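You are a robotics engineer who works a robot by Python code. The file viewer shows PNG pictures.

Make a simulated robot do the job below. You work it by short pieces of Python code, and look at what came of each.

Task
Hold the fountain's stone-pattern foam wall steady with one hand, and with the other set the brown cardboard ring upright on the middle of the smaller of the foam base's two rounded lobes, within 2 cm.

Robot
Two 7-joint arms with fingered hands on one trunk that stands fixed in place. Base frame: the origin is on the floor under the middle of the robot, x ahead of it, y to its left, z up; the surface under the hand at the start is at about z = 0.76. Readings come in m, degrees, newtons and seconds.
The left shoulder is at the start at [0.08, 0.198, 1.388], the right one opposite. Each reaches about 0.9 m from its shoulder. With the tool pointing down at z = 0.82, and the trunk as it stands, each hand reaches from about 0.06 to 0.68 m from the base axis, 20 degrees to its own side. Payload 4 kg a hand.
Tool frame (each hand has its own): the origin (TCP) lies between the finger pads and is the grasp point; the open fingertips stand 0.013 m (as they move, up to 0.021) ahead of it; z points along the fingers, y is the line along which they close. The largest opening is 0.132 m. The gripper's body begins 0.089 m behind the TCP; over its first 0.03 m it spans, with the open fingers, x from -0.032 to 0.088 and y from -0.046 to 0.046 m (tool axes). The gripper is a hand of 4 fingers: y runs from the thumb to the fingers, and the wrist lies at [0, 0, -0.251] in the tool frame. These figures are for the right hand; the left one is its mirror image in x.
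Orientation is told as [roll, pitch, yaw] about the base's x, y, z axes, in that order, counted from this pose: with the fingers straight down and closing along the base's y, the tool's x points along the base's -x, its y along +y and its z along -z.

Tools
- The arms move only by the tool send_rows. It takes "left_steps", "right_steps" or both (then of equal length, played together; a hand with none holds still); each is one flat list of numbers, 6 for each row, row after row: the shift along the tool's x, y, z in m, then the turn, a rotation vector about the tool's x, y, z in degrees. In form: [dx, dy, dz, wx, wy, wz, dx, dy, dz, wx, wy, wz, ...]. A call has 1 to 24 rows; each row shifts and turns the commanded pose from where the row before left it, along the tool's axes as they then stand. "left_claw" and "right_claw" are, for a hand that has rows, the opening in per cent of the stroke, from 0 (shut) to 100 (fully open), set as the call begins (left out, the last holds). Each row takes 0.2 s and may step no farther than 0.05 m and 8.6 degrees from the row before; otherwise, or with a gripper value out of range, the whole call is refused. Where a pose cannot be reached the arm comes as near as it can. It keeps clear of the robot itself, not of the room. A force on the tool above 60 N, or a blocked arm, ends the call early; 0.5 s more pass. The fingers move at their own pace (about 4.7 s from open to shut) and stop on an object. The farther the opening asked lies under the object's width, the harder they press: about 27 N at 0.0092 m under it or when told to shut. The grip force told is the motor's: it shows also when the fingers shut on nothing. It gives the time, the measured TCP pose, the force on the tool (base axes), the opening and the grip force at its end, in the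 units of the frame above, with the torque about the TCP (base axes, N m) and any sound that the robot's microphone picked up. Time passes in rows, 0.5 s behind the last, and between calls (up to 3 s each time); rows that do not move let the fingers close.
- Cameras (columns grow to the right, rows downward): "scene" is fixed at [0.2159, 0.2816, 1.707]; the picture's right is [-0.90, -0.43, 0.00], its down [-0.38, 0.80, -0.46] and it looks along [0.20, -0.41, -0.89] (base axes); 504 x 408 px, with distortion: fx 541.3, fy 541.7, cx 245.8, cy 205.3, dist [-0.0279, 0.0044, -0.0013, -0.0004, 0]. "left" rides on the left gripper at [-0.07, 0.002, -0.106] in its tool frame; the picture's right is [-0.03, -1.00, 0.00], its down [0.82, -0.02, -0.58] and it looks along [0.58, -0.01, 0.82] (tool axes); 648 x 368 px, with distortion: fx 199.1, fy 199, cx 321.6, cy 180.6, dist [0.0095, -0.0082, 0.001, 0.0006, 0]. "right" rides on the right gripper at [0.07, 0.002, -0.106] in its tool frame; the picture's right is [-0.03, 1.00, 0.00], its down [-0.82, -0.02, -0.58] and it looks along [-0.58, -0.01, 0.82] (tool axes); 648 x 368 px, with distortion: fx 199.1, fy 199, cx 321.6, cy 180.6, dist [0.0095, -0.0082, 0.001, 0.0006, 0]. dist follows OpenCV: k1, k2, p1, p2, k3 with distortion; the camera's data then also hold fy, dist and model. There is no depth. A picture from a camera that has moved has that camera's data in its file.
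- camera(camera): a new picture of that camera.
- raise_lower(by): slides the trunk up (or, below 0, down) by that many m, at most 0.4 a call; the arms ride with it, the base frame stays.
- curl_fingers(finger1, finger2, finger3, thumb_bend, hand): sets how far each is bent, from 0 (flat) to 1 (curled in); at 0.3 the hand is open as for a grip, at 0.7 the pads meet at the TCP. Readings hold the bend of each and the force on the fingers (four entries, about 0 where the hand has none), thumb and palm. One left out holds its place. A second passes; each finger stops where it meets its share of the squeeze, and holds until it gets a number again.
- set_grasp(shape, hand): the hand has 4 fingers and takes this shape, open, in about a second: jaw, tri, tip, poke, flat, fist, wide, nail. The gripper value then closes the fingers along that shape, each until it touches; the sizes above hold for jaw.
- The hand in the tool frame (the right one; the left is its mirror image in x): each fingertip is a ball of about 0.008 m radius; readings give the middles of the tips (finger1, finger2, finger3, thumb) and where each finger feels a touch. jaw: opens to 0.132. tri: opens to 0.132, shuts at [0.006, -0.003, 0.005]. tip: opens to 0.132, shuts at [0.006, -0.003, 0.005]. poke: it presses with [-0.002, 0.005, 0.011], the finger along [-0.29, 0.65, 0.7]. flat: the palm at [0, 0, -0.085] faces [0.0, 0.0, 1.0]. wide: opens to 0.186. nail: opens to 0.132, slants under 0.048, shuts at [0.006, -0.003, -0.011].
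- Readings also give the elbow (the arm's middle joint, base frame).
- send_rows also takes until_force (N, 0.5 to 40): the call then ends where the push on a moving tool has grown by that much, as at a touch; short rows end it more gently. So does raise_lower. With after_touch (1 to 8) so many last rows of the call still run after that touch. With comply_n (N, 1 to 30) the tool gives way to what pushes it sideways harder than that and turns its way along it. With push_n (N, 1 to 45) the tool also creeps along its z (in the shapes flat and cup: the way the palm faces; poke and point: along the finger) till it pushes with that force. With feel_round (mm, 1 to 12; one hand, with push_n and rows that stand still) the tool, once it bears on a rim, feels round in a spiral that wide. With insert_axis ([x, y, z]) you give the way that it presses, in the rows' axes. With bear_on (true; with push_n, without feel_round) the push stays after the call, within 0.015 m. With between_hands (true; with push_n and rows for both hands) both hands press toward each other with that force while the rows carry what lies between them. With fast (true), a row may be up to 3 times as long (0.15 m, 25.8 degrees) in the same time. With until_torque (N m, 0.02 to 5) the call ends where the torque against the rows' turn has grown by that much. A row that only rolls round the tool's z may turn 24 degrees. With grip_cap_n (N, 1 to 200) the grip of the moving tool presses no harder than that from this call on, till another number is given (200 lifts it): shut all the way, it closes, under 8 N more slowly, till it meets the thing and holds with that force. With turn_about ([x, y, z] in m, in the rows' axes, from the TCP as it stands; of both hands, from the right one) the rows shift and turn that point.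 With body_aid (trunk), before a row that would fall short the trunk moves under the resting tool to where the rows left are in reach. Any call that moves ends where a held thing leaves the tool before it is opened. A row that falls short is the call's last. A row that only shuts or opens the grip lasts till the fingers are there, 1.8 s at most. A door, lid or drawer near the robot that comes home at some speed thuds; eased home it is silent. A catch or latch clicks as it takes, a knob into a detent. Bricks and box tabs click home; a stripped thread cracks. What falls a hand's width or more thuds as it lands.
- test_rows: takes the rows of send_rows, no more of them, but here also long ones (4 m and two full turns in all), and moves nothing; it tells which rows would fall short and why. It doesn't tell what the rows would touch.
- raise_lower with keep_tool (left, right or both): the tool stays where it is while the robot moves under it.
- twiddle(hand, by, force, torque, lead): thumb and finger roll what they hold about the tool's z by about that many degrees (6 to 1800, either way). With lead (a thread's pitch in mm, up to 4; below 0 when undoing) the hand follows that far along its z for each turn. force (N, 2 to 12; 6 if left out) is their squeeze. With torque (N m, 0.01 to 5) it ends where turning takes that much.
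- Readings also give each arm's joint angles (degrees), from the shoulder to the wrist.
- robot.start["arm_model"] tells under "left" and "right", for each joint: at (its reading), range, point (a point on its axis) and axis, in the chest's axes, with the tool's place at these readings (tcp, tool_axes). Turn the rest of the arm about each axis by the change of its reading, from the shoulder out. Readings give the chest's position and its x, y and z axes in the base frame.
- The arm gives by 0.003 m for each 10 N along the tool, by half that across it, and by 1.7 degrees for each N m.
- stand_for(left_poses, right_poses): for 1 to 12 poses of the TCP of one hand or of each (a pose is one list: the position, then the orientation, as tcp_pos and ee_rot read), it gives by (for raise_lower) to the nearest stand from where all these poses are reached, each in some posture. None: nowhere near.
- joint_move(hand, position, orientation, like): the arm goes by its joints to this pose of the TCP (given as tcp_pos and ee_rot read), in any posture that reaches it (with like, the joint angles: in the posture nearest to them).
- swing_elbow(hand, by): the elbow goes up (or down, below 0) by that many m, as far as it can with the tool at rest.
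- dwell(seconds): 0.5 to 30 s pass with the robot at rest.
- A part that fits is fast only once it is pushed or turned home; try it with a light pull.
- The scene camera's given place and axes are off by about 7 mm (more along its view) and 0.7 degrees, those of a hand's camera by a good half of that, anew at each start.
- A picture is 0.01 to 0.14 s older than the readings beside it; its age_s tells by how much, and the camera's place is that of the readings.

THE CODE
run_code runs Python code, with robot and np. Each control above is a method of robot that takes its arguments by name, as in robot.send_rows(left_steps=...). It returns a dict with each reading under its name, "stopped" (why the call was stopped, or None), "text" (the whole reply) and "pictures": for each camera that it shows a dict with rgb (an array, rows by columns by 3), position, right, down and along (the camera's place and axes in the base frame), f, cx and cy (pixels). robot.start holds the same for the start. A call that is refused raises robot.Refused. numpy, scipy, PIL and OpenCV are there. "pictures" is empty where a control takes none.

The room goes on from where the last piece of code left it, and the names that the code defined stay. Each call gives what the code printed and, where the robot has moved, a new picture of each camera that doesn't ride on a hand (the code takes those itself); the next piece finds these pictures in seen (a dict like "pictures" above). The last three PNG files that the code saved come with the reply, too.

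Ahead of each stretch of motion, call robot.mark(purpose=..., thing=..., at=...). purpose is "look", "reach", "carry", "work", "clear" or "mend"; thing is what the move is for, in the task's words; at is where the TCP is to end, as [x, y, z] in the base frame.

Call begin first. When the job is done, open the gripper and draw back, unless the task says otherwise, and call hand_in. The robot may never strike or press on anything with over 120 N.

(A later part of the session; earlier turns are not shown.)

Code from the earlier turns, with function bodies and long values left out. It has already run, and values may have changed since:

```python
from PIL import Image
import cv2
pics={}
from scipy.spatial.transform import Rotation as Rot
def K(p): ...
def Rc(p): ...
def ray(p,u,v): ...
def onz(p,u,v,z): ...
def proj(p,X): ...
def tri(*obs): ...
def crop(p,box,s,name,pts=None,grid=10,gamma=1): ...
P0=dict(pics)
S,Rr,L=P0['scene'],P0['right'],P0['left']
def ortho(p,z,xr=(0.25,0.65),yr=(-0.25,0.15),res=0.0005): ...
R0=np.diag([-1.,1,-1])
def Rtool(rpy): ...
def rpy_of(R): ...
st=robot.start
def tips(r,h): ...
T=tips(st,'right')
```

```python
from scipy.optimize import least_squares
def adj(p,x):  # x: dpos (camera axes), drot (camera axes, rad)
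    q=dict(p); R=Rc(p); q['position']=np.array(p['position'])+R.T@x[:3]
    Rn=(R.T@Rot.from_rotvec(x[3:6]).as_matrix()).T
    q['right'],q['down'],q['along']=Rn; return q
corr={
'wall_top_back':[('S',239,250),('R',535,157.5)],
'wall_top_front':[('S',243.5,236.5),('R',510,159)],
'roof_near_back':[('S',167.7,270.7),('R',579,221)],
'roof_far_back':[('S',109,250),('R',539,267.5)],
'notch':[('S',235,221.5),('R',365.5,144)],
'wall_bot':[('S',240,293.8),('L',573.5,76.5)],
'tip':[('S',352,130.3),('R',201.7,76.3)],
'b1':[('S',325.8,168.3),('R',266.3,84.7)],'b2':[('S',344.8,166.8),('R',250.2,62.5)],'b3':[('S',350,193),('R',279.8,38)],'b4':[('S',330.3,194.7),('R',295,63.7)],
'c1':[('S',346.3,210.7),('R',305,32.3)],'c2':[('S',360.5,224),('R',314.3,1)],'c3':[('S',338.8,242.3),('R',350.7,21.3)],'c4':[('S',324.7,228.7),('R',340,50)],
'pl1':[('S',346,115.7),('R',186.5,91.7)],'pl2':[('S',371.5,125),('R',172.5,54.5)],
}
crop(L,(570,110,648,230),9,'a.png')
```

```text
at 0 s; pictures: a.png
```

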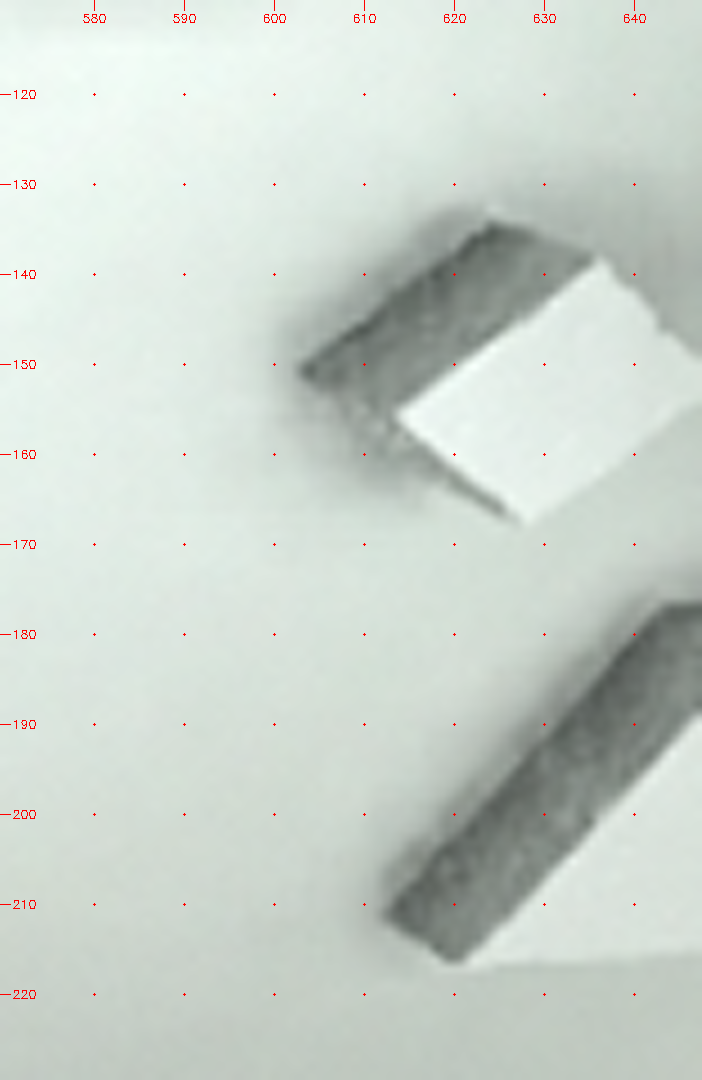

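```python
corr['c3'].append(('L',613.3,155.3)); corr['c4'].append(('L',636,138.3)); corr['c2'].append(('L',628,168))
corr['big']=[('S',441,205.5),('L',620.5,217)]
TL=tips(st,'left')
fixed=[('S',T[0],307,165.3,1),('S',T[1],283.7,156,1),('R',T[0],441.5,148.5,2.5),('R',T[1],425,195,2.5),('R',T[2],219.5,197.5,2.5),('R',T[3],202,151,2.5)]
uvL=proj(L,TL)
for q in [(202,141),(218,189),(423.5,194.5),(442.5,147.5)]:
    i=np.argmin(np.linalg.norm(uvL-q,axis=1)); fixed.append(('L',TL[i],*q,2.5))
base={'S':S,'R':Rr,'L':L}; names=list(corr)
X0=np.array([tri(*[(base[c],u,v) for c,u,v in corr[n]])[0] for n in names])
sig=np.r_[.005,.005,.008,[np.radians(.5)]*3,[.003]*3,[np.radians(.3)]*3,[.003]*3,[np.radians(.3)]*3]
def res(x):
    C={c:adj(base[c],x[6*i:6*i+6]) for i,c in enumerate('SRL')}; X=x[18:].reshape(-1,3)
    r=list(x[:18]/sig)
    for n,Xi in zip(names,X):
        for c,u,v in corr[n]: r+=list((proj(C[c],Xi)[0]-[u,v])/0.6)
    for c,Xi,u,v,s in fixed: r+=list((proj(C[c],Xi)[0]-[u,v])/s)
    return np.array(r)
sol=least_squares(res,np.r_[np.zeros(18),X0.ravel()],loss='soft_l1',x_scale=.01)
cal={c:sol.x[6*i:6*i+6] for i,c in enumerate(['scene','right','left'])}
print(cal, np.round(sol.fun,1))
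for n,Xi in zip(names,sol.x[18:].reshape(-1,3)): print(n,Xi)
S1,R1,L1=adj(S,cal['scene']),adj(Rr,cal['right']),adj(L,cal['left'])
Image.fromarray(np.hstack([ortho(S1,0.78),ortho(R1,0.78)])).save('a.png')
crop(Rr,(328,128,424,196),14,'b.png')
crop(S,(175,178,250,240),16,'c.png')
```

```text
{'scene': array([ 0.0061, -0.0015, -0.0008,  0.0045, -0.003 ,  0.0051]), 'right': array([-0.0003, -0.003 , -0.0016,  0.0083, -0.0014, -0.0037]), 'left': array([-0.0016, -0.0009, -0.0018,  0.    , -0.0017,  0.0006])} [ 1.2 -0.3 -0.1  0.5 -0.3  0.6 -0.1 -1.  -0.5  1.6 -0.3 -0.7 -0.5 -0.3
 -0.6  0.  -0.3  0.1 -0.1 -0.1  0.  -0.1  0.8  0.7 -0.1  0.6 -0.  -0.
  0.  -0.  -0.1 -0.2  0.1 -0.2 -0.5 -0.5  0.2 -0.8  0.6  0.6  0.2 -0.4
  0.1  0.1 -0.   0.1 -0.  -0.   0.  -0.  -0.1 -0.  -0.  -0.1  0.2  0.
  0.   0.1 -0.2 -0.1 -0.  -0.2 -0.4 -0.1 -0.1 -0.2 -0.1 -0.1  0.  -0.1
 -0.  -0.1 -0.1 -0.1 -0.1  0.3 -0.2  0.5 -0.5 -0.6 -0.   0.1 -0.3  0.5
  0.2  0.3 -0.1  0.3 -0.3 -0.  -0.1 -0.1  0.3  0.5  0.4 -0.4  0.1 -0.5
  0.4  0.2  0.1 -0.2  0.2 -0.6  0.3 -0.  -0.4  0.4 -0.4  1.  -0.1 -0.3
  0.  -0.8  0.2 -0.3]
wall_top_back [0.3556 0.0061 0.9797]
wall_top_front [ 0.3582 -0.0163  0.9783]
roof_near_back [0.4283 0.0836 0.9972]
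roof_far_back [0.5197 0.0921 0.9969]
notch [ 0.4282 -0.1181  0.7804]
wall_bot [0.3554 0.008  0.782 ]
tip [ 0.2967 -0.392   0.8072]
b1 [ 0.3141 -0.2985  0.7862]
b2 [ 0.2813 -0.3188  0.785 ]
b3 [ 0.2506 -0.2666  0.7858]
b4 [ 0.2845 -0.247   0.7851]
c1 [ 0.2443 -0.2283  0.7836]
c2 [ 0.2096 -0.2128  0.7848]
c3 [ 0.2333 -0.1606  0.7834]
c4 [ 0.2679 -0.1752  0.7844]
pl1 [ 0.3241 -0.4453  0.7757]
pl2 [ 0.2673 -0.4417  0.7809]
big [ 0.0816 -0.3168  0.7836]
at 0 s; pictures: a.png, b.png, c.png
```

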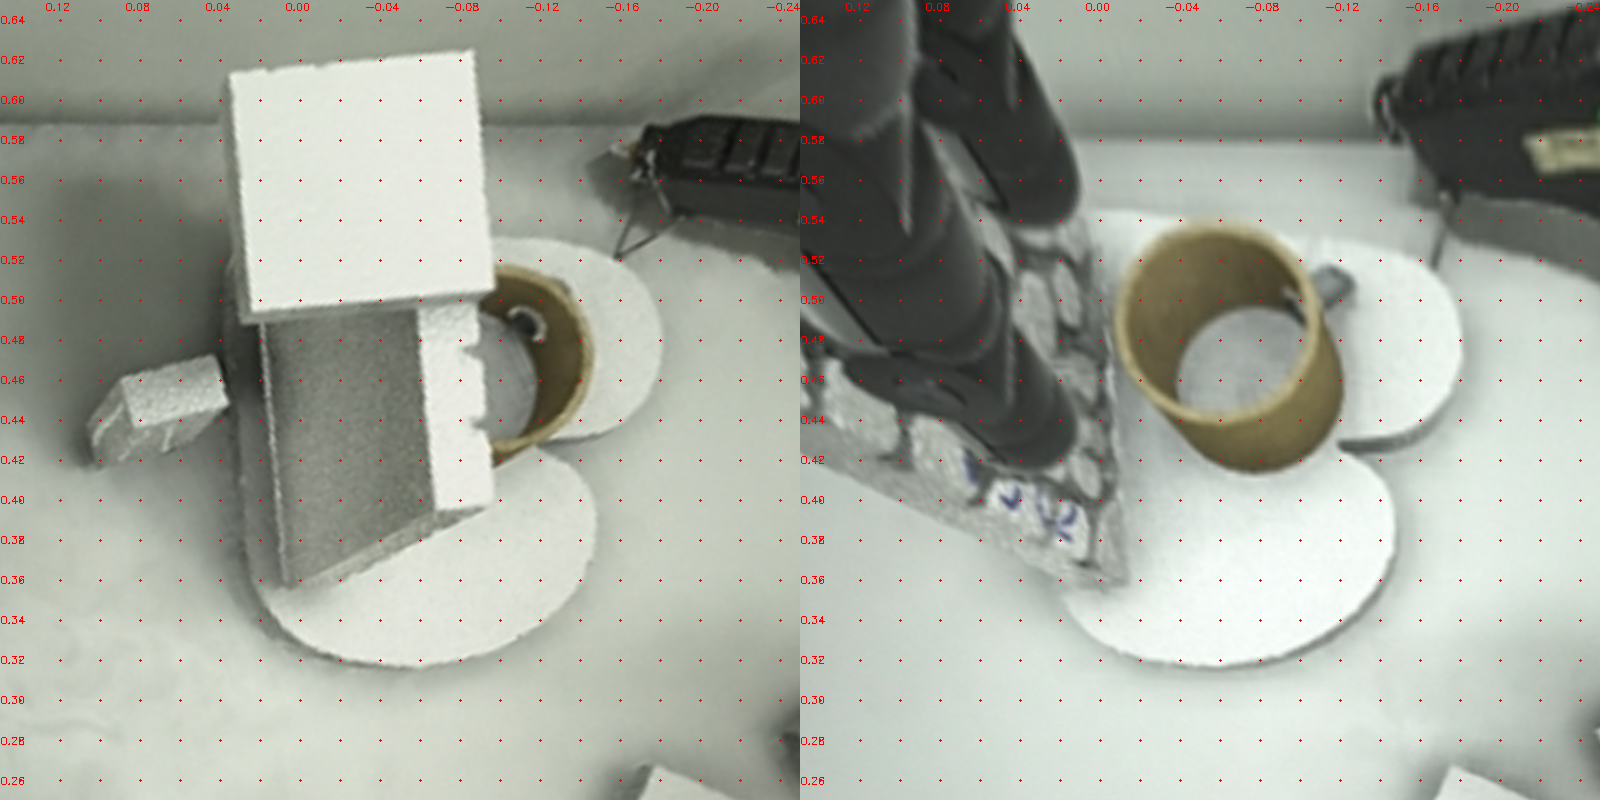

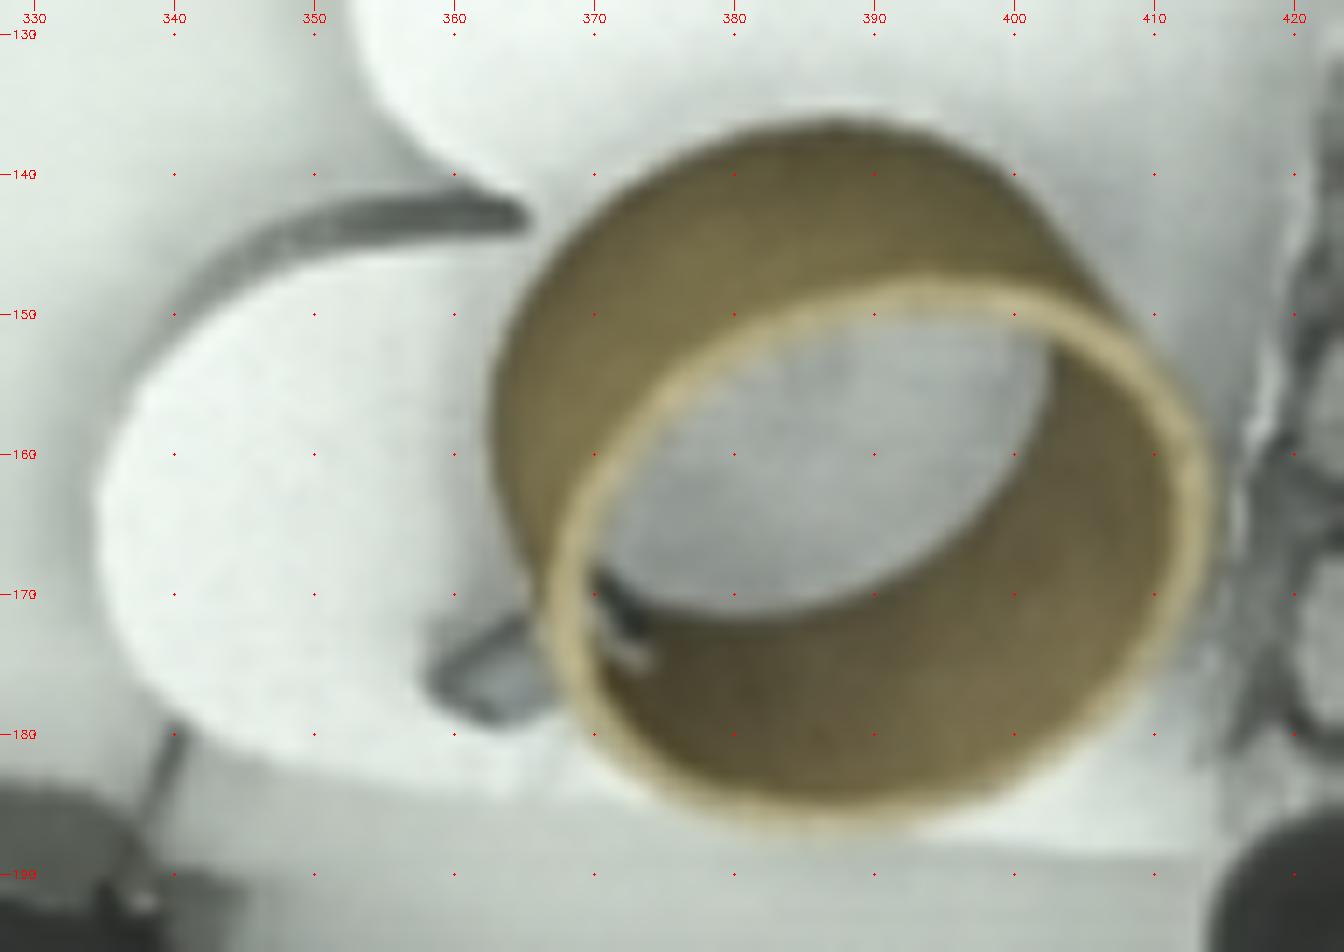

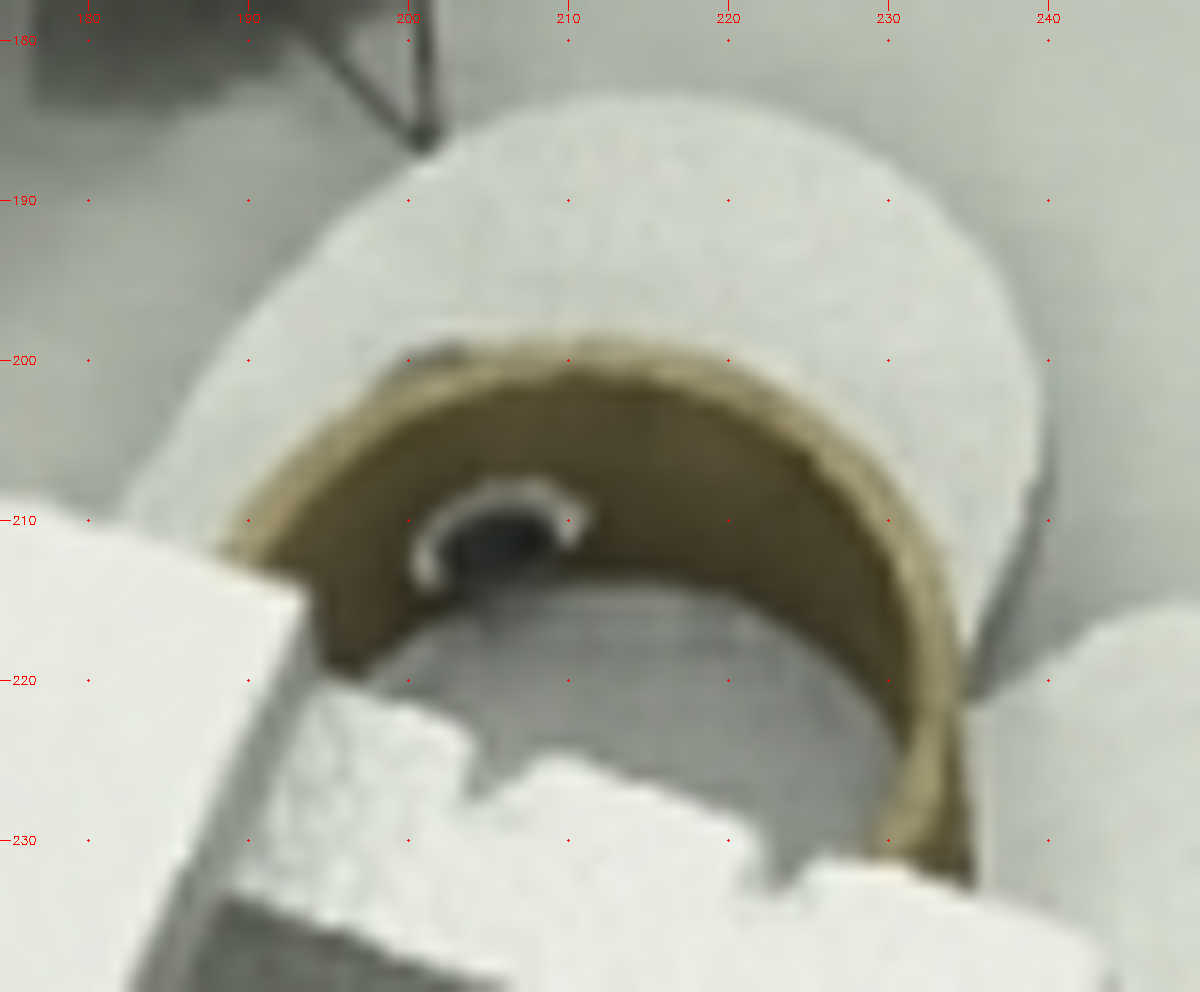

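```python
def uncrop(box,s,pts): return [((x+.5)/s-.5+box[0],(y+.5)/s-.5+box[1]) for x,y in pts]
rimR=uncrop((328,128),14,[(567,600),(585,520),(670,395),(790,322),(930,293),(1050,315),(1140,380),(1192,480),(1180,590),(1110,700),(1000,780),(830,820),(690,795),(595,715)])
rimS=uncrop((175,178),16,[(245,550),(320,455),(410,393),(570,355),(720,380),(830,450),(905,550),(935,680),(920,790)])
botR=uncrop((328,128),14,[(492,420),(520,310),(600,215),(720,143),(840,120),(950,145),(505,520)])
botRin=uncrop((328,128),14,[(750,620),(880,590),(990,505),(1045,400)])
botSin=uncrop((175,178),16,[(390,655),(620,585),(740,603),(840,670),(895,740)])
def circ_res(p,pts,c,z,r): return [np.linalg.norm(onz(p,u,v,z)[:2]-c)-r for u,v in pts]
def f(x): return circ_res(R1,rimR,x[:2],x[2],x[3])+circ_res(S1,rimS,x[:2],x[2],x[3])+circ_res(R1,botR,x[:2],x[4],x[3]+x[5])+circ_res(R1,botRin,x[:2],x[4],x[3]-x[5])+circ_res(S1,botSin,x[:2],x[4],x[3]-x[5])
s=least_squares(f,[.455,-.08,.83,.042,.78,.002]); print('ring',s.x,np.std(s.fun))
ring=s.x
lobeR=uncrop((328,128),14,[(500,240),(380,250),(270,280),(170,355),(110,450),(97,540),(120,650),(190,730),(280,770),(400,790),(520,802),(1100,855)])
lobeS=uncrop((175,178),16,[(125,495),(200,380),(300,260),(420,160),(540,108),(660,92),(790,115),(900,175),(990,270),(1040,390),(1025,510),(985,620)])
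for p,pts in [(R1,lobeR),(S1,lobeS)]:
    Q=np.array([onz(p,u,v,ring[4])[:2] for u,v in pts]); print(Q)
    Qs=Q[0:10] if p is R1 else Q[2:]
    s=least_squares(lambda x:np.linalg.norm(Qs-x[:2],axis=1)-x[2],[.48,-.13,.05]); print('lobe',s.x,s.fun)
for n,(u,v,z) in dict(roof_far_front=(137,195.7,.997),roof_near_front=(193.5,214.3,.997),wall_t=(188.5,233,.979),wall_f=(194,220,.979)).items(): print(n,onz(S1,u,v,z))
print('pillar',tri((S1,180.5,312.5),(L1,598,14)),tri((S1,187,287),(L1,637.5,8.5)),tri((S1,185.5,327),(L1,529,17)))
print('backwall',onz(S1,170,177,.76),onz(S1,103,283,.76),onz(R1,380,201,.76),onz(R1,560,200,.76))
A=ortho(S1,ring[4],(0.30,0.58),(-0.22,0.06),0.00035);B=ortho(R1,ring[4],(0.30,0.58),(-0.22,0.06),0.00035)
Image.fromarray(np.hstack([A,B])).save('a.png')
Image.fromarray(S['rgb']).resize((1512,1224),Image.BICUBIC).save('b.png')
```

```text
ring [ 0.4566 -0.0782  0.8329  0.0414  0.7829  0.0026] 0.00039037505680674045
[[ 0.4294 -0.1231]
 [ 0.4306 -0.1403]
 [ 0.4351 -0.156 ]
 [ 0.4469 -0.1702]
 [ 0.4628 -0.1789]
 [ 0.4786 -0.1806]
 [ 0.499  -0.1767]
 [ 0.5147 -0.165 ]
 [ 0.523  -0.15  ]
 [ 0.5274 -0.1301]
 [ 0.5302 -0.1101]
 [ 0.5431 -0.0125]]
lobe [ 0.4781 -0.1321  0.049 ] [ 0.0004 -0.0009  0.0002  0.0003  0.0002 -0.0005  0.0003  0.0002 -0.0007
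  0.0003]
[[ 0.5307 -0.0983]
 [ 0.53   -0.116 ]
 [ 0.5268 -0.1358]
 [ 0.5201 -0.1545]
 [ 0.5101 -0.1673]
 [ 0.4978 -0.1757]
 [ 0.4818 -0.1796]
 [ 0.4659 -0.1778]
 [ 0.4501 -0.1706]
 [ 0.4374 -0.1583]
 [ 0.4319 -0.1429]
 [ 0.4298 -0.1275]]
lobe [ 0.4782 -0.1312  0.0484] [ 0.0004 -0.0005 -0.0002  0.0002  0.0002 -0.0002  0.      0.0006 -0.0007
  0.0001]
roof_far_front [ 0.5286 -0.001   0.997 ]
roof_near_front [ 0.4372 -0.0098  0.997 ]
wall_t [0.4351 0.0135 0.979 ]
wall_f [ 0.4378 -0.0089  0.979 ]
pillar (array([0.4193, 0.0975, 0.8494]), [0.0, 0.0]) (array([0.4305, 0.0548, 0.8504]), [0.0003, 0.0003]) (array([0.4195, 0.0988, 0.7643]), [0.0001, 0.0001])
backwall [ 0.5958 -0.1601  0.76  ] [0.5971 0.0914 0.76  ] [ 0.5999 -0.0596  0.76  ] [0.6051 0.4048 0.76  ]
at 0 s; pictures: a.png, b.png
```

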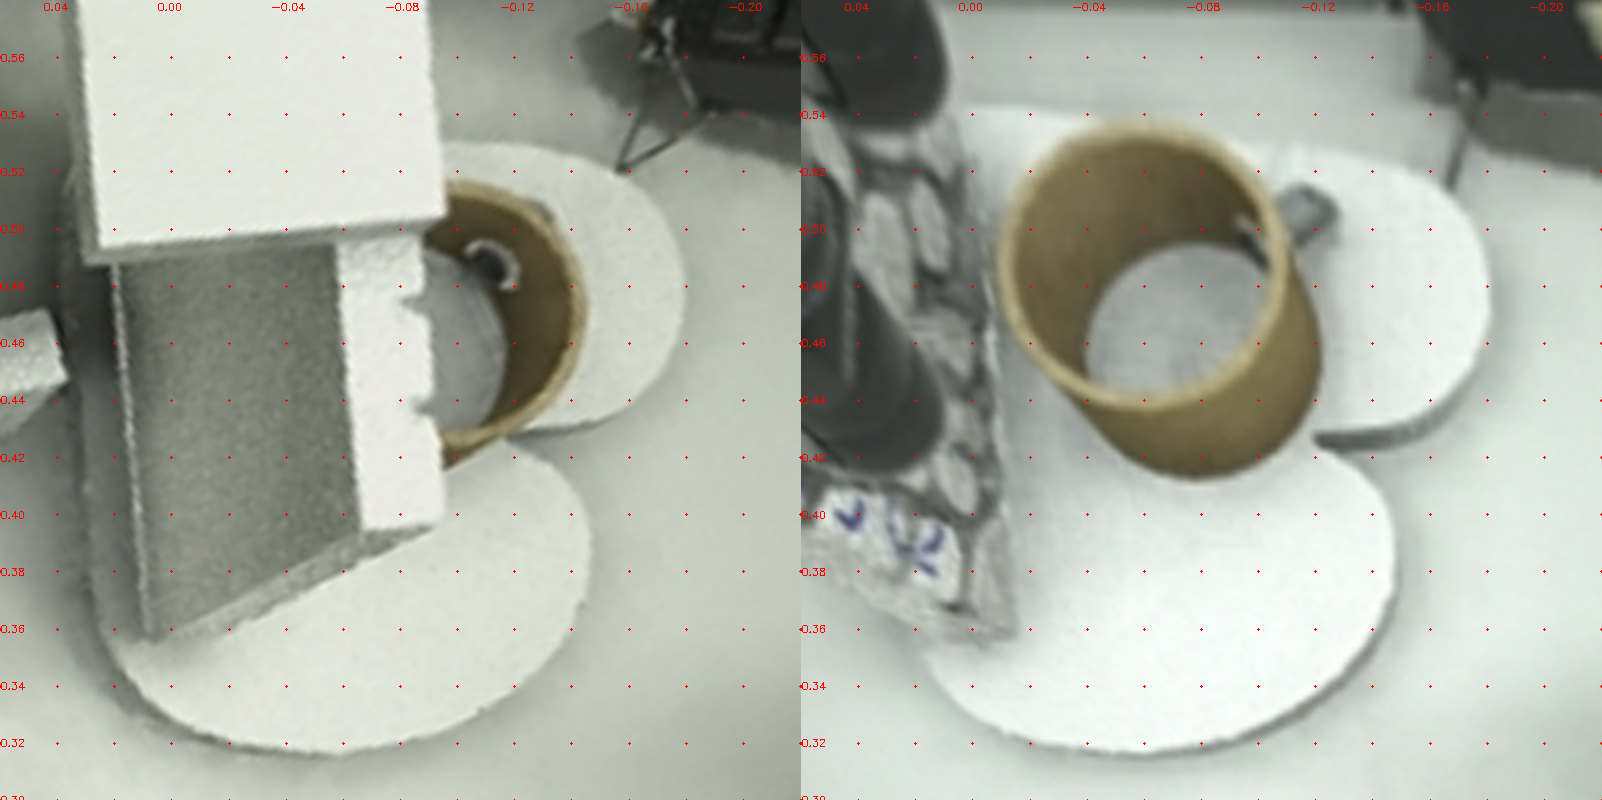

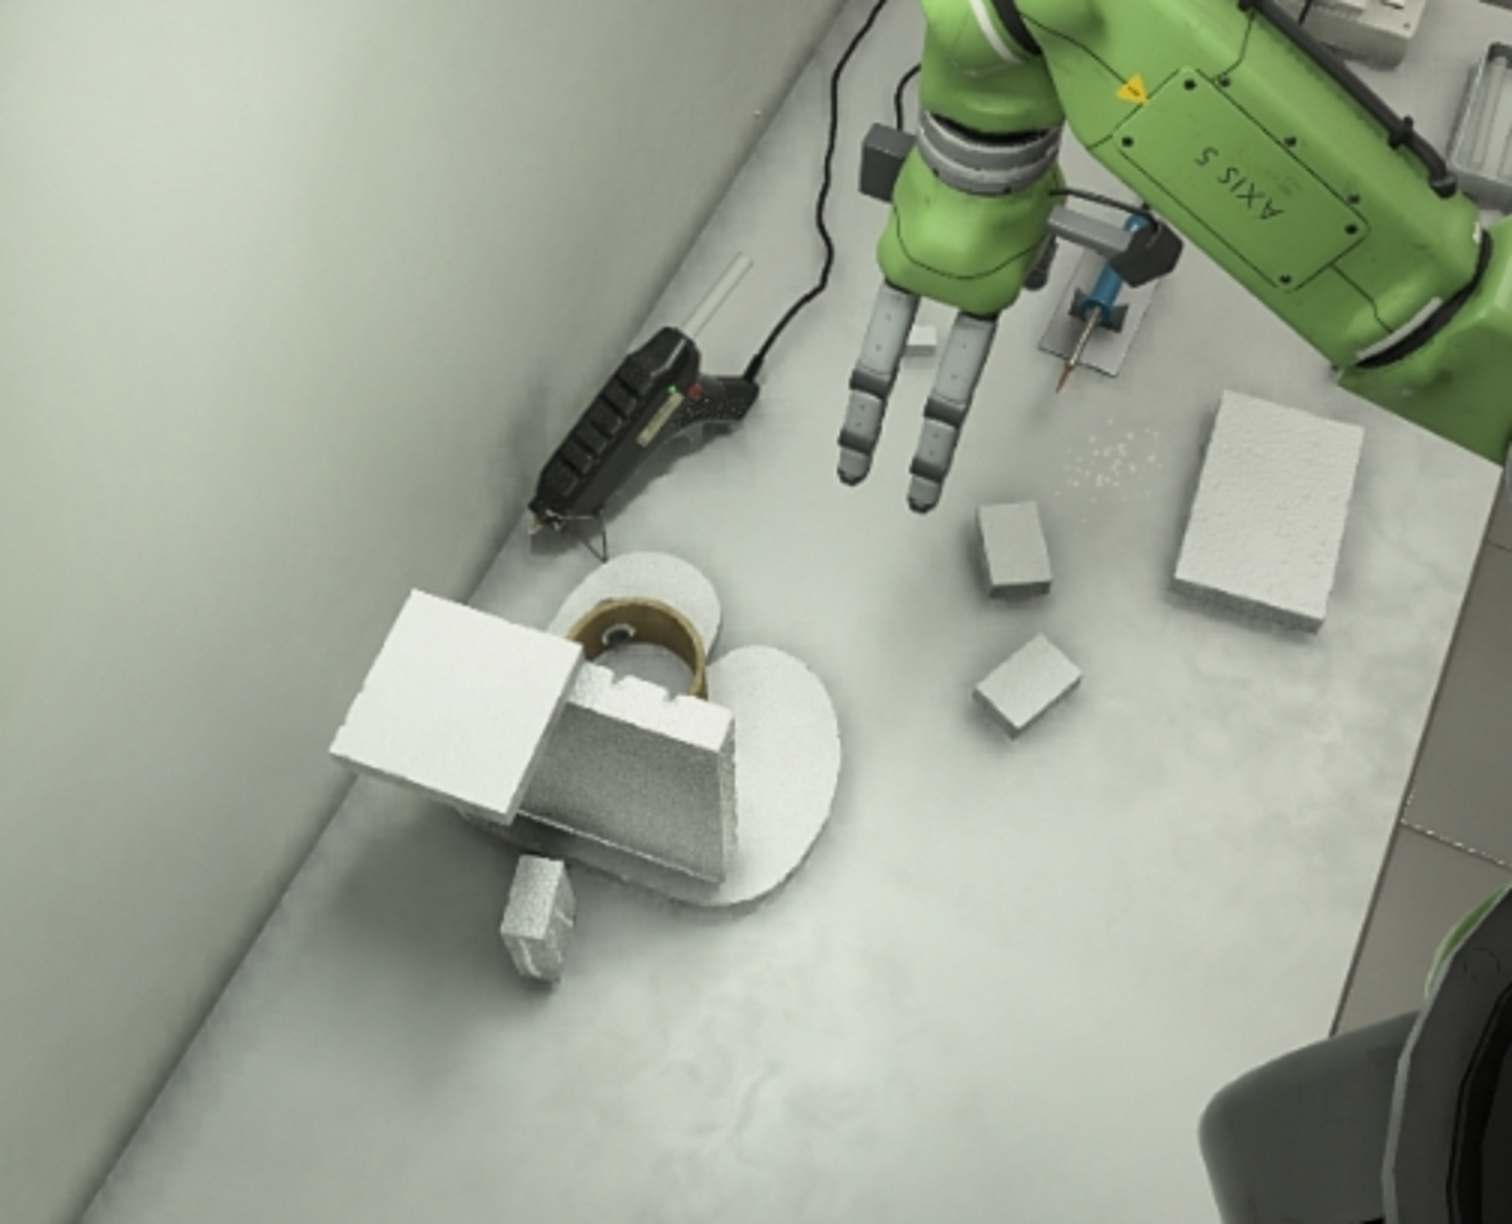

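```python
crop(Rr,(245,155,375,230),10,'a.png',gamma=0.6)
crop(S,(165,80,265,195),10,'b.png',gamma=0.6)
crop(S,(265,0,420,175),7,'c.png')
```

```text
at 0 s; pictures: a.png, b.png, c.png
```

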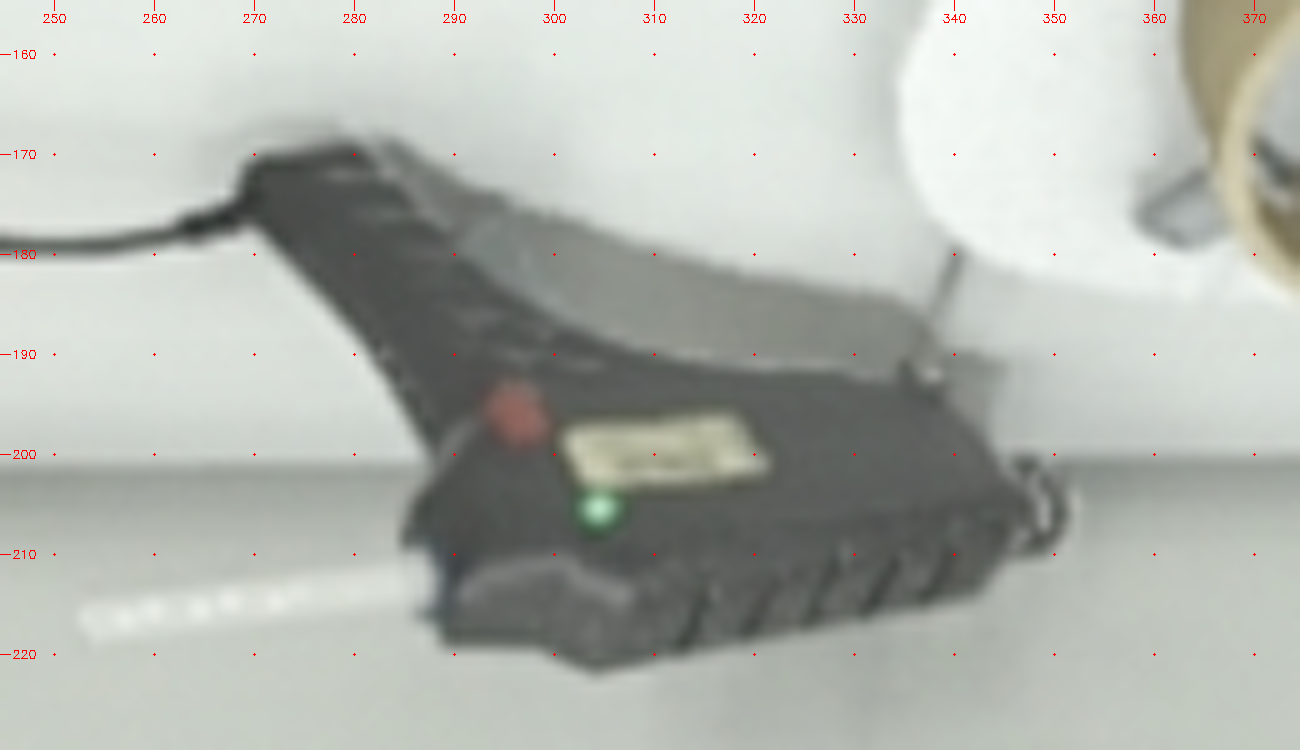

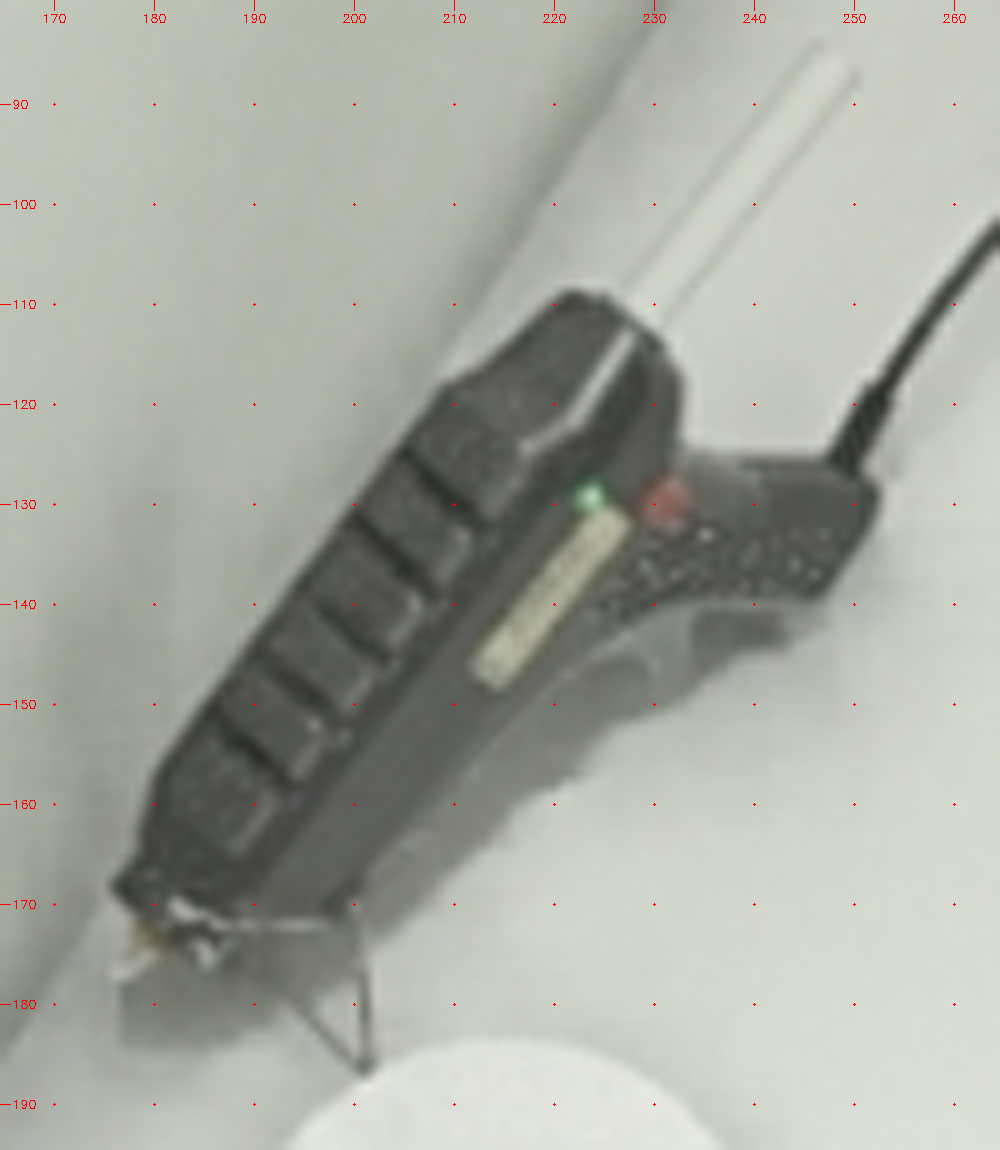

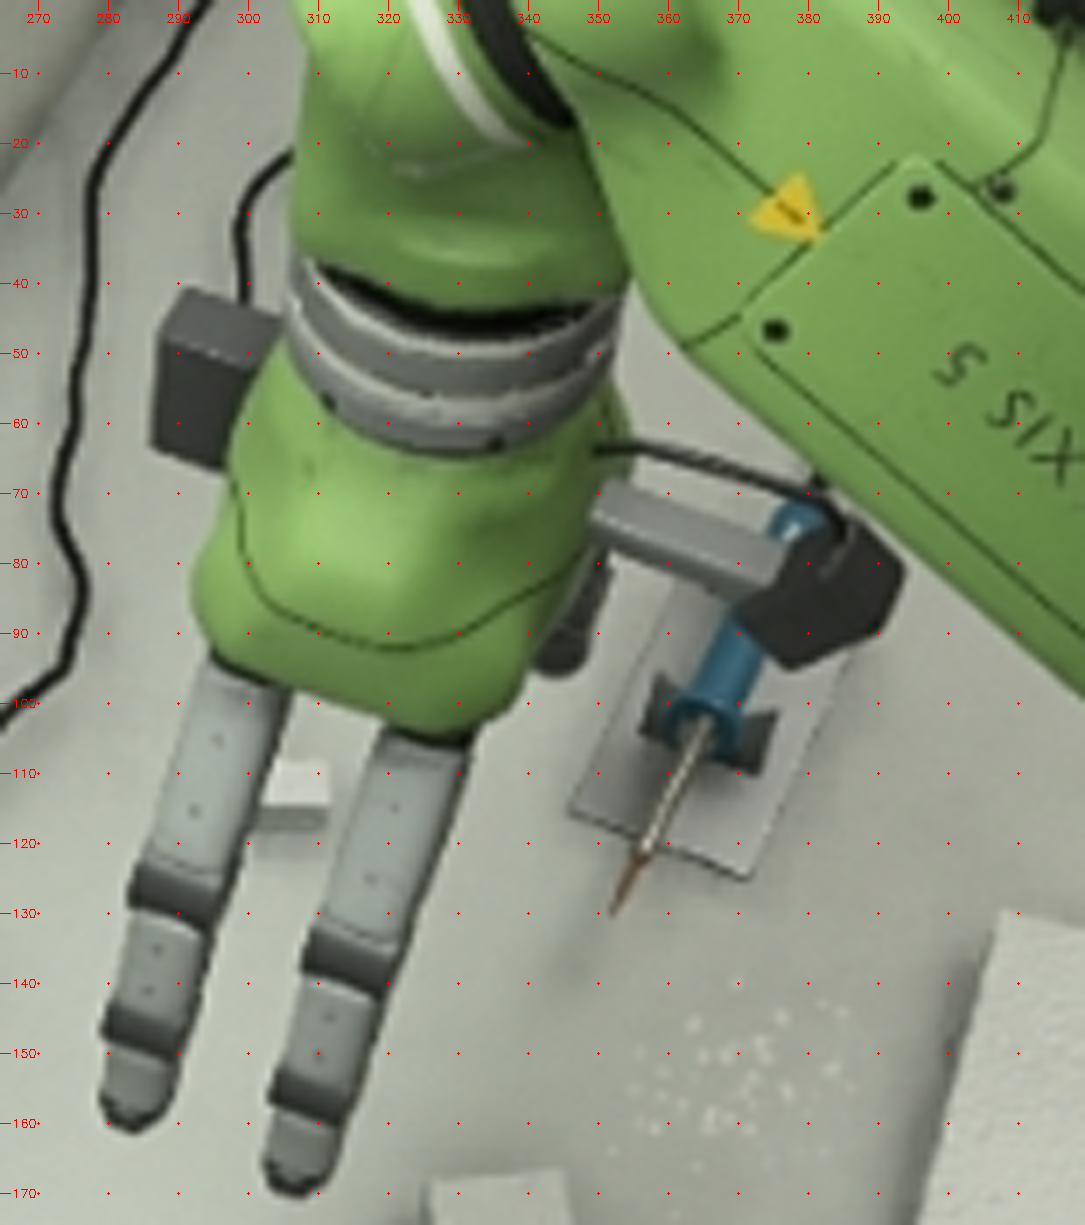

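```python
for n,o in dict(led=[(S1,223.6,129.3),(R1,304.5,205.4)],red=[(S1,231,130),(R1,296.3,196)],stick=[(S1,248,86),(R1,253,217)],nozzle=[(S1,176.5,177),(R1,352,204)],collar=[(S1,185.5,176),(R1,347,200.5)],topfront=[(S1,188,165),(R1,343,208)],topfront2=[(S1,180,158),(R1,343,213.5)],rear=[(S1,228,112.5),(R1,290,214)],stub=[(S1,201,199.5),(R1,361,178)]).items(): print(n,*tri(*o))
def ony(p,u,v,y):
    d=ray(p,u,v); o=np.array(p['position']); return o+d*(y-o[1])/d[1]
tcp=np.array(st['right_tcp_pos'])
for n,(u,v,dy) in dict(box1=(287.5,47,.011),box2=(286,63,.011),box3=(291,41,-.011),fl=(305,42,0),fr=(354,45,0),cam=(394,81,0),cam2=(378,95,.012),fore=(362,49,0),fore2=(419,100,0)).items(): print(n,R0.T@(ony(S1,u,v,tcp[1]+dy)-tcp))
print('table edge',onz(L1,300,227,.764),onz(S1,480,230,.764))
AM=st['arm_model']
def fk(h,q,chest=np.array(st['chest position'])):
    m=AM[h]; Tm=np.eye(4); pts=[]
    for i in range(7):
        p=np.array(m['point'][i]); a=np.array(m['axis'][i]); a=a/np.linalg.norm(a)
        pts.append(Tm[:3,:3]@p+Tm[:3,3]+chest)
        R=Rot.from_rotvec(a*np.radians(q[i]-m['at'][i])).as_matrix(); D=np.eye(4);D[:3,:3]=R;D[:3,3]=p-R@p; Tm=Tm@D
    return Tm[:3,:3]@np.array(m['tcp'])+Tm[:3,3]+chest, Tm[:3,:3]@np.array(m['tool_axes']).T, np.array(pts)
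def ik(h,p,R,q0,w=2e-4):
    rg=np.array(AM[h]['range'],float); q0=np.clip(q0,rg[:,0]+.01,rg[:,1]-.01)
    def f(q):
        t,Rt,_=fk(h,q); return np.r_[t-p,.2*Rot.from_matrix(Rt@R.T).as_rotvec(),w*np.radians(q-q0)*10]
    s=least_squares(f,q0,bounds=(rg[:,0],rg[:,1])); return s.x,np.linalg.norm(s.fun[:6])
print(fk('left',st['left_joint angles']))
```

```text
led [ 0.5091 -0.2412  0.8742] [0.0, 0.0]
red [ 0.5027 -0.2584  0.8539] [0.0002, 0.0002]
stick [ 0.498  -0.3248  0.9137] [0.0002, 0.0002]
nozzle [ 0.5629 -0.1411  0.8122] [0.0004, 0.0004]
collar [ 0.5502 -0.1521  0.812 ] [0.0016, 0.0016]
topfront [ 0.5478 -0.1631  0.8385] [0.0021, 0.0021]
topfront2 [ 0.5639 -0.1649  0.843 ] [0.0017, 0.0017]
rear [ 0.5115 -0.2663  0.8942] [0.0001, 0.0001]
stub [ 0.5017 -0.1239  0.7978] [0.0008, 0.0008]
box1 [-0.0497  0.011  -0.1409]
box2 [-0.0498  0.011  -0.1114]
box3 [-0.0534 -0.011  -0.1295]
fl [-0.0307 -0.     -0.1478]
fr [ 0.0312  0.     -0.1699]
cam [ 0.0905  0.     -0.1343]
cam2 [ 0.0781  0.012  -0.114 ]
fore [ 0.0418  0.     -0.1679]
fore2 [ 0.1278  0.     -0.1171]
table edge [0.0098 0.4129 0.764 ] [-0.004  -0.3102  0.764 ]
(array([0.317 , 0.3666, 0.9914]), array([[-1.    , -0.0004, -0.0001],
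       [-0.0004,  1.    , -0.0013],
       [ 0.0001, -0.0013, -1.    ]]), array([[ 0.0799,  0.1985,  1.4875],
       [ 0.08  ,  0.1985,  1.3874],
       [-0.0108,  0.1339,  1.2618],
       [ 0.0827,  0.2004,  1.134 ],
       [ 0.1669,  0.2602,  1.1471],
       [ 0.317 ,  0.3669,  1.2427],
       [ 0.317 ,  0.3668,  1.1727]]))
at 0 s; pictures: none, as the robot has not moved
```

```python
print('wire joint',tri((S1,199.5,171.5),(R1,337.5,192)),'foot',onz(S1,201,186.5,.765))
from scipy.spatial.transform import Slerp
def pose(r,h): return np.array(r[h+'_tcp_pos']),Rtool(r[h+'_ee_rot'])
def rows_of(p0,Ra,poses):
    out=[]
    for p,R in poses:
        out+=list(Ra.T@(p-p0))+list(Rot.from_matrix(Ra.T@R).as_rotvec(degrees=True)); p0,Ra=p,R
    return [float(v) for v in out]
def ease(n,k=3):
    w=np.minimum(1,np.minimum(np.arange(1,n+1),np.arange(n,0,-1))/k); return np.cumsum(w)/w.sum()
def bez(P,t):
    P=[np.array(p,float) for p in P]
    while len(P)>1: P=[a*(1-t)+b*t for a,b in zip(P,P[1:])]
    return P[0]
def path(P,Ra,Rb,n,k=3):
    sl=Slerp([0,1],Rot.from_matrix([Ra,Rb])); return [(bez(P,t),sl(min(t,1)).as_matrix()) for t in ease(n,k)]
def mx(rows):
    a=np.reshape(rows,(-1,6)); return np.linalg.norm(a[:,:3],axis=1).max(),np.linalg.norm(a[:,3:],axis=1).max()
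RL=Rtool([0,-45,5.4]); print(RL)
GL=np.array([0.387,-0.0022,0.949]); preL=GL-0.10*RL[:,2]
RG=Rtool([0,-4,115]); print(RG)
GR=np.array([ring[0],ring[1],0.820]); preR=np.array([0.452,-0.105,0.90])
pl,Rl=pose(st,'left'); pr,Rrr=pose(st,'right')
lr=rows_of(pl,Rl,[(preL,RL),(GL,RL),(GL,RL),(GL,RL),(GL,RL)])
rr=rows_of(pr,Rrr,[(pr,Rrr),(pr,Rrr),(preR,RG),(GR,RG),(np.array([.476,-.128,.82]),Rtool([0,-4,103]))])
print(robot.test_rows(left_steps=lr,right_steps=rr)['text'])
for h,seq in [('left',path([pl,preL],Rl,RL,8)+[(GL,RL)]),('right',path([pr,preR],Rrr,RG,8)+[(GR,RG)])]:
    q=np.array(st[h+'_joint angles'])
    for p,R in seq: q,e=ik(h,p,R,q); print(h,q.round(0),round(e,4))
    print(fk(h,q)[2])
```

```text
wire joint (array([ 0.5312, -0.1742,  0.8065]), [0.0002, 0.0002]) foot [ 0.5267 -0.1651  0.765 ]
[[-0.704  -0.0941  0.704 ]
 [-0.0665  0.9956  0.0665]
 [-0.7071  0.     -0.7071]]
[[ 0.4216 -0.9063 -0.0295]
 [-0.9041 -0.4226  0.0632]
 [-0.0698  0.     -0.9976]]
left hand would fall short: row 1, 2, 3, 4, 5 (row 1: joint 6, 7 at its end (1 is at the shoulder); short by 0.307 m and 37.0 degrees; another posture of the arm reaches the last pose; with body_aid the robot looks for a place from which the rows are in reach)
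left fingertips at the last pose, as now bent (base frame): [[0.396, 0.073, 0.96], [0.371, 0.07, 0.935], [0.385, -0.077, 0.935], [0.41, -0.075, 0.96]]
right fingertips at the last pose, as now bent (base frame): [[0.408, -0.161, 0.815], [0.4, -0.126, 0.817], [0.544, -0.093, 0.817], [0.552, -0.128, 0.815]]
left [ 33. -43.  66.  96. 110. 161. 167.] 0.0
left [ 27. -40.  50. 115. 109. 163. 172.] 0.0
left [ 25. -27.  14. 144. 116. 164. 172.] 0.0327
left [ 24. -30.  15. 147. 124. 164. 172.] 0.0724
left [ 24. -34.  19. 147. 133. 164. 172.] 0.1166
left [ 24. -36.  21. 147. 140. 164. 172.] 0.1631
left [ 22. -36.  21. 147. 144. 164. 172.] 0.195
left [ 17. -33.  21. 147. 143. 164. 172.] 0.2113
left [-18.   5. -12. 144. 107. 164. 172.] 0.2146
[[0.0799 0.1985 1.4875]
 [0.08   0.1985 1.3874]
 [0.0952 0.1935 1.2202]
 [0.1109 0.1884 1.0493]
 [0.199  0.1592 1.0964]
 [0.3329 0.1148 1.2486]
 [0.3542 0.1063 1.1824]]
right [  1. -62.  93.  87. 108. 161.  11.] 0.0
right [ -1. -57.  89.  84. 114. 156.   5.] 0.0
right [ -4. -50.  85.  79. 121. 149.  -5.] 0.0
right [ -6. -44.  81.  73. 127. 142. -16.] 0.0
right [ -8. -38.  77.  67. 132. 135. -29.] 0.0
right [-10. -31.  74.  60. 137. 129. -42.] 0.0
right [-11. -26.  71.  55. 140. 125. -51.] 0.0
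right [-11. -23.  69.  52. 141. 123. -56.] 0.0
right [-15. -14.  55.  47. 150. 107. -44.] 0.0
[[ 0.0799 -0.1966  1.4874]
 [ 0.08   -0.1966  1.3873]
 [ 0.0395 -0.2073  1.2246]
 [ 0.1708 -0.1723  1.1196]
 [ 0.2637 -0.1476  1.0795]
 [ 0.464  -0.0943  1.0708]
 [ 0.4619 -0.0897  1.001 ]]
at 0 s; pictures: scene
```

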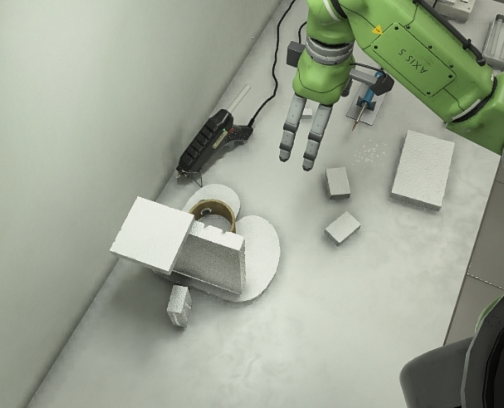

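```python
def path_e(P,pitch,yaw0,yaw1,n,wy=5.4,k=3,lag=1):
    out=[]
    for t in ease(n,k):
        ax=np.array([-np.sin(np.radians(wy)),np.cos(np.radians(wy)),0])
        R=Rot.from_rotvec(-ax*np.radians(pitch)*t**lag).as_matrix()@Rtool([0,0,yaw0+(yaw1-yaw0)*t])
        out.append((bez(P,t),R))
    return out
for pitch in [0,15,30,45,60]:
    Rf=path_e([pl,pl],pitch,0,-174.6,2)[-1][1]; pre=GL-0.10*Rf[:,2]
    seq=path_e([pl,pre],pitch,0,-174.6,12)+[(GL,Rf)]
    q=np.array(st['left_joint angles']); print('pitch',pitch)
    for i,(p,R) in enumerate(seq):
        q,e=ik('left',p,R,q)
        if i%2==0 or i>10: print(q.round(0),round(e,4))
    print(fk('left',q)[2][3:])
rng=np.random.default_rng(0); rg=np.array(AM['left']['range'])
for i in range(12):
    q=rng.uniform(rg[:,0],rg[:,1]); q,e=ik('left',GL,RL,q)
    if e<.002: print('noflip',q.round(0))
```

```text
pitch 0
[ 33. -43.  72.  88. 109. 161. 160.] 0.0
[ 21. -51.  79.  89. 111. 158. 146.] 0.0
[  4. -56.  86.  86. 113. 156. 129.] 0.0
[-11. -56.  93.  77. 116. 153. 112.] 0.0
[-23. -46.  95.  67. 113. 156.  86.] 0.0
[-32. -35.  95.  56. 113. 156.  66.] 0.0
[-33. -32.  95.  53. 113. 156.  62.] 0.0
[-33. -29.  74.  61. 129. 135.  78.] 0.0
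[[ 0.1336  0.1636  1.1483]
 [ 0.2205  0.1068  1.1414]
 [ 0.387  -0.0021  1.2003]
 [ 0.387  -0.0022  1.1303]]
pitch 15
[ 33. -43.  71.  90. 109. 161. 160.] 0.0
[ 22. -51.  72.  97. 114. 156. 147.] 0.0
[  4. -56.  73. 102. 118. 150. 134.] 0.0
[-15. -57.  77. 100. 119. 145. 121.] 0.0
[-31. -55.  84.  91. 117. 141. 103.] 0.0
[-42. -50.  90.  78. 116. 138.  86.] 0.0
[-44. -48.  91.  75. 116. 138.  82.] 0.0
[-41. -40.  74.  73. 129. 118.  94.] 0.0
[[ 0.0921  0.1884  1.1393]
 [ 0.1711  0.1209  1.1326]
 [ 0.3222 -0.0083  1.1918]
 [ 0.3402 -0.0066  1.1241]]
pitch 30
[ 34. -43.  70.  91. 110. 160. 160.] 0.0
[ 23. -50.  66. 104. 119. 152. 150.] 0.0
[  4. -55.  60. 116. 125. 141. 142.] 0.0
[-20. -57.  59. 119. 123. 132. 134.] 0.0
[-43. -56.  65. 111. 115. 129. 120.] 0.0
[-57. -52.  73.  98. 108. 128. 103.] 0.0
[-59. -51.  75.  95. 107. 128.  99.] 0.0
[-49. -41.  60.  88. 122. 107. 108.] 0.0
[[ 0.0651  0.2161  1.1142]
 [ 0.1327  0.1372  1.1075]
 [ 0.2619 -0.014   1.1666]
 [ 0.2967 -0.0107  1.106 ]]
pitch 45
[ 34. -43.  69.  92. 111. 159. 161.] 0.0
[ 24. -50.  59. 111. 124. 147. 153.] 0.0
[  4. -55.  47. 127. 134. 128. 151.] 0.0
[-29. -57.  43. 131. 127. 116. 152.] 0.0
[-59. -56.  50. 121. 108. 118. 140.] 0.0
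[-73. -51.  58. 105.  95. 122. 120.] 0.0
[-75. -50.  59. 102.  93. 122. 116.] 0.0
[-59. -41.  48.  95. 110.  98. 124.] 0.0
[[ 0.0532  0.2438  1.0986]
 [ 0.106   0.1553  1.0836]
 [ 0.2101 -0.0189  1.1267]
 [ 0.2593 -0.0143  1.0772]]
pitch 60
[ 34. -43.  68.  93. 111. 159. 161.] 0.0
[ 26. -49.  53. 117. 130. 141. 157.] 0.0
[  3. -56.  37. 135. 143. 112. 160.] 0.0
[-42. -55.  24. 141. 123. 102. 172.] 0.0001
[-76. -50.  32. 125.  93. 117. 157.] 0.0
[-88. -42.  39. 108.  77. 124. 132.] 0.0
[-89. -41.  40. 104.  75. 125. 127.] 0.0
[-68. -35.  32.  99.  94.  94. 138.] 0.0
[[ 0.0544  0.2618  1.0797]
 [ 0.0925  0.1685  1.0537]
 [ 0.1703 -0.0227  1.0747]
 [ 0.2306 -0.017   1.0396]]
noflip [ -59.  -66.   92.   60.  -19.  -82. -172.]
noflip [ -59.  -66.   91.   61.  -19.  -83. -172.]
noflip [-59. -57.  76.  73. 113.  88. -46.]
at 0 s; pictures: none, as the robot has not moved
```

```python
GL=np.array([0.388,-0.0021,0.950])
RL=path_e([pl,pl],35,0,-174.6,2)[-1][1]; preL=GL-0.095*RL[:,2]
seqL=path_e([pl,[0.295,0.13,1.05],preL],35,0,-174.6,24,k=2)
lr=rows_of(pl,Rl,seqL); print(mx(lr),preL,rpy_of(RL))
print(robot.test_rows(left_steps=lr)['text'])
a=seqL[3::4]+[(GL,RL)]*4
b=[(pr,Rrr)]*7+[(preR,RG),(GR,RG),(np.array([.476,-.128,.82]),Rtool([0,-4,103]))]
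print(robot.test_rows(left_steps=rows_of(pl,Rl,a),right_steps=rows_of(pr,Rrr,b))['text'])
```

```text
(np.float64(0.02080561306399365), np.float64(7.742105856503877)) [ 0.3338 -0.0072  1.0278] [   0.    35.  -174.6]
left hand would fall short: row 1, 2, 3, 4 (row 1: the arm would meet the robot's body; short by 0.007 m and 2.0 degrees; another posture of the arm reaches the last pose; with body_aid the robot looks for a place from which the rows are in reach)
left fingertips at the last pose, as now bent (base frame): [[0.329, -0.082, 1.016], [0.359, -0.079, 1.036], [0.345, 0.068, 1.036], [0.315, 0.065, 1.015]]
left hand would fall short: row 1, 2, 3, 4, 5, 6, 7 (row 1: the arm would meet the robot's body; short by 0.068 m and 26.0 degrees; another posture of the arm reaches the last pose; with body_aid the robot looks for a place from which the rows are in reach)
left fingertips at the last pose, as now bent (base frame): [[0.383, -0.077, 0.938], [0.413, -0.074, 0.959], [0.399, 0.073, 0.958], [0.369, 0.07, 0.938]]
right fingertips at the last pose, as now bent (base frame): [[0.408, -0.161, 0.815], [0.4, -0.126, 0.817], [0.544, -0.093, 0.817], [0.552, -0.128, 0.815]]
at 0 s; pictures: scene
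```

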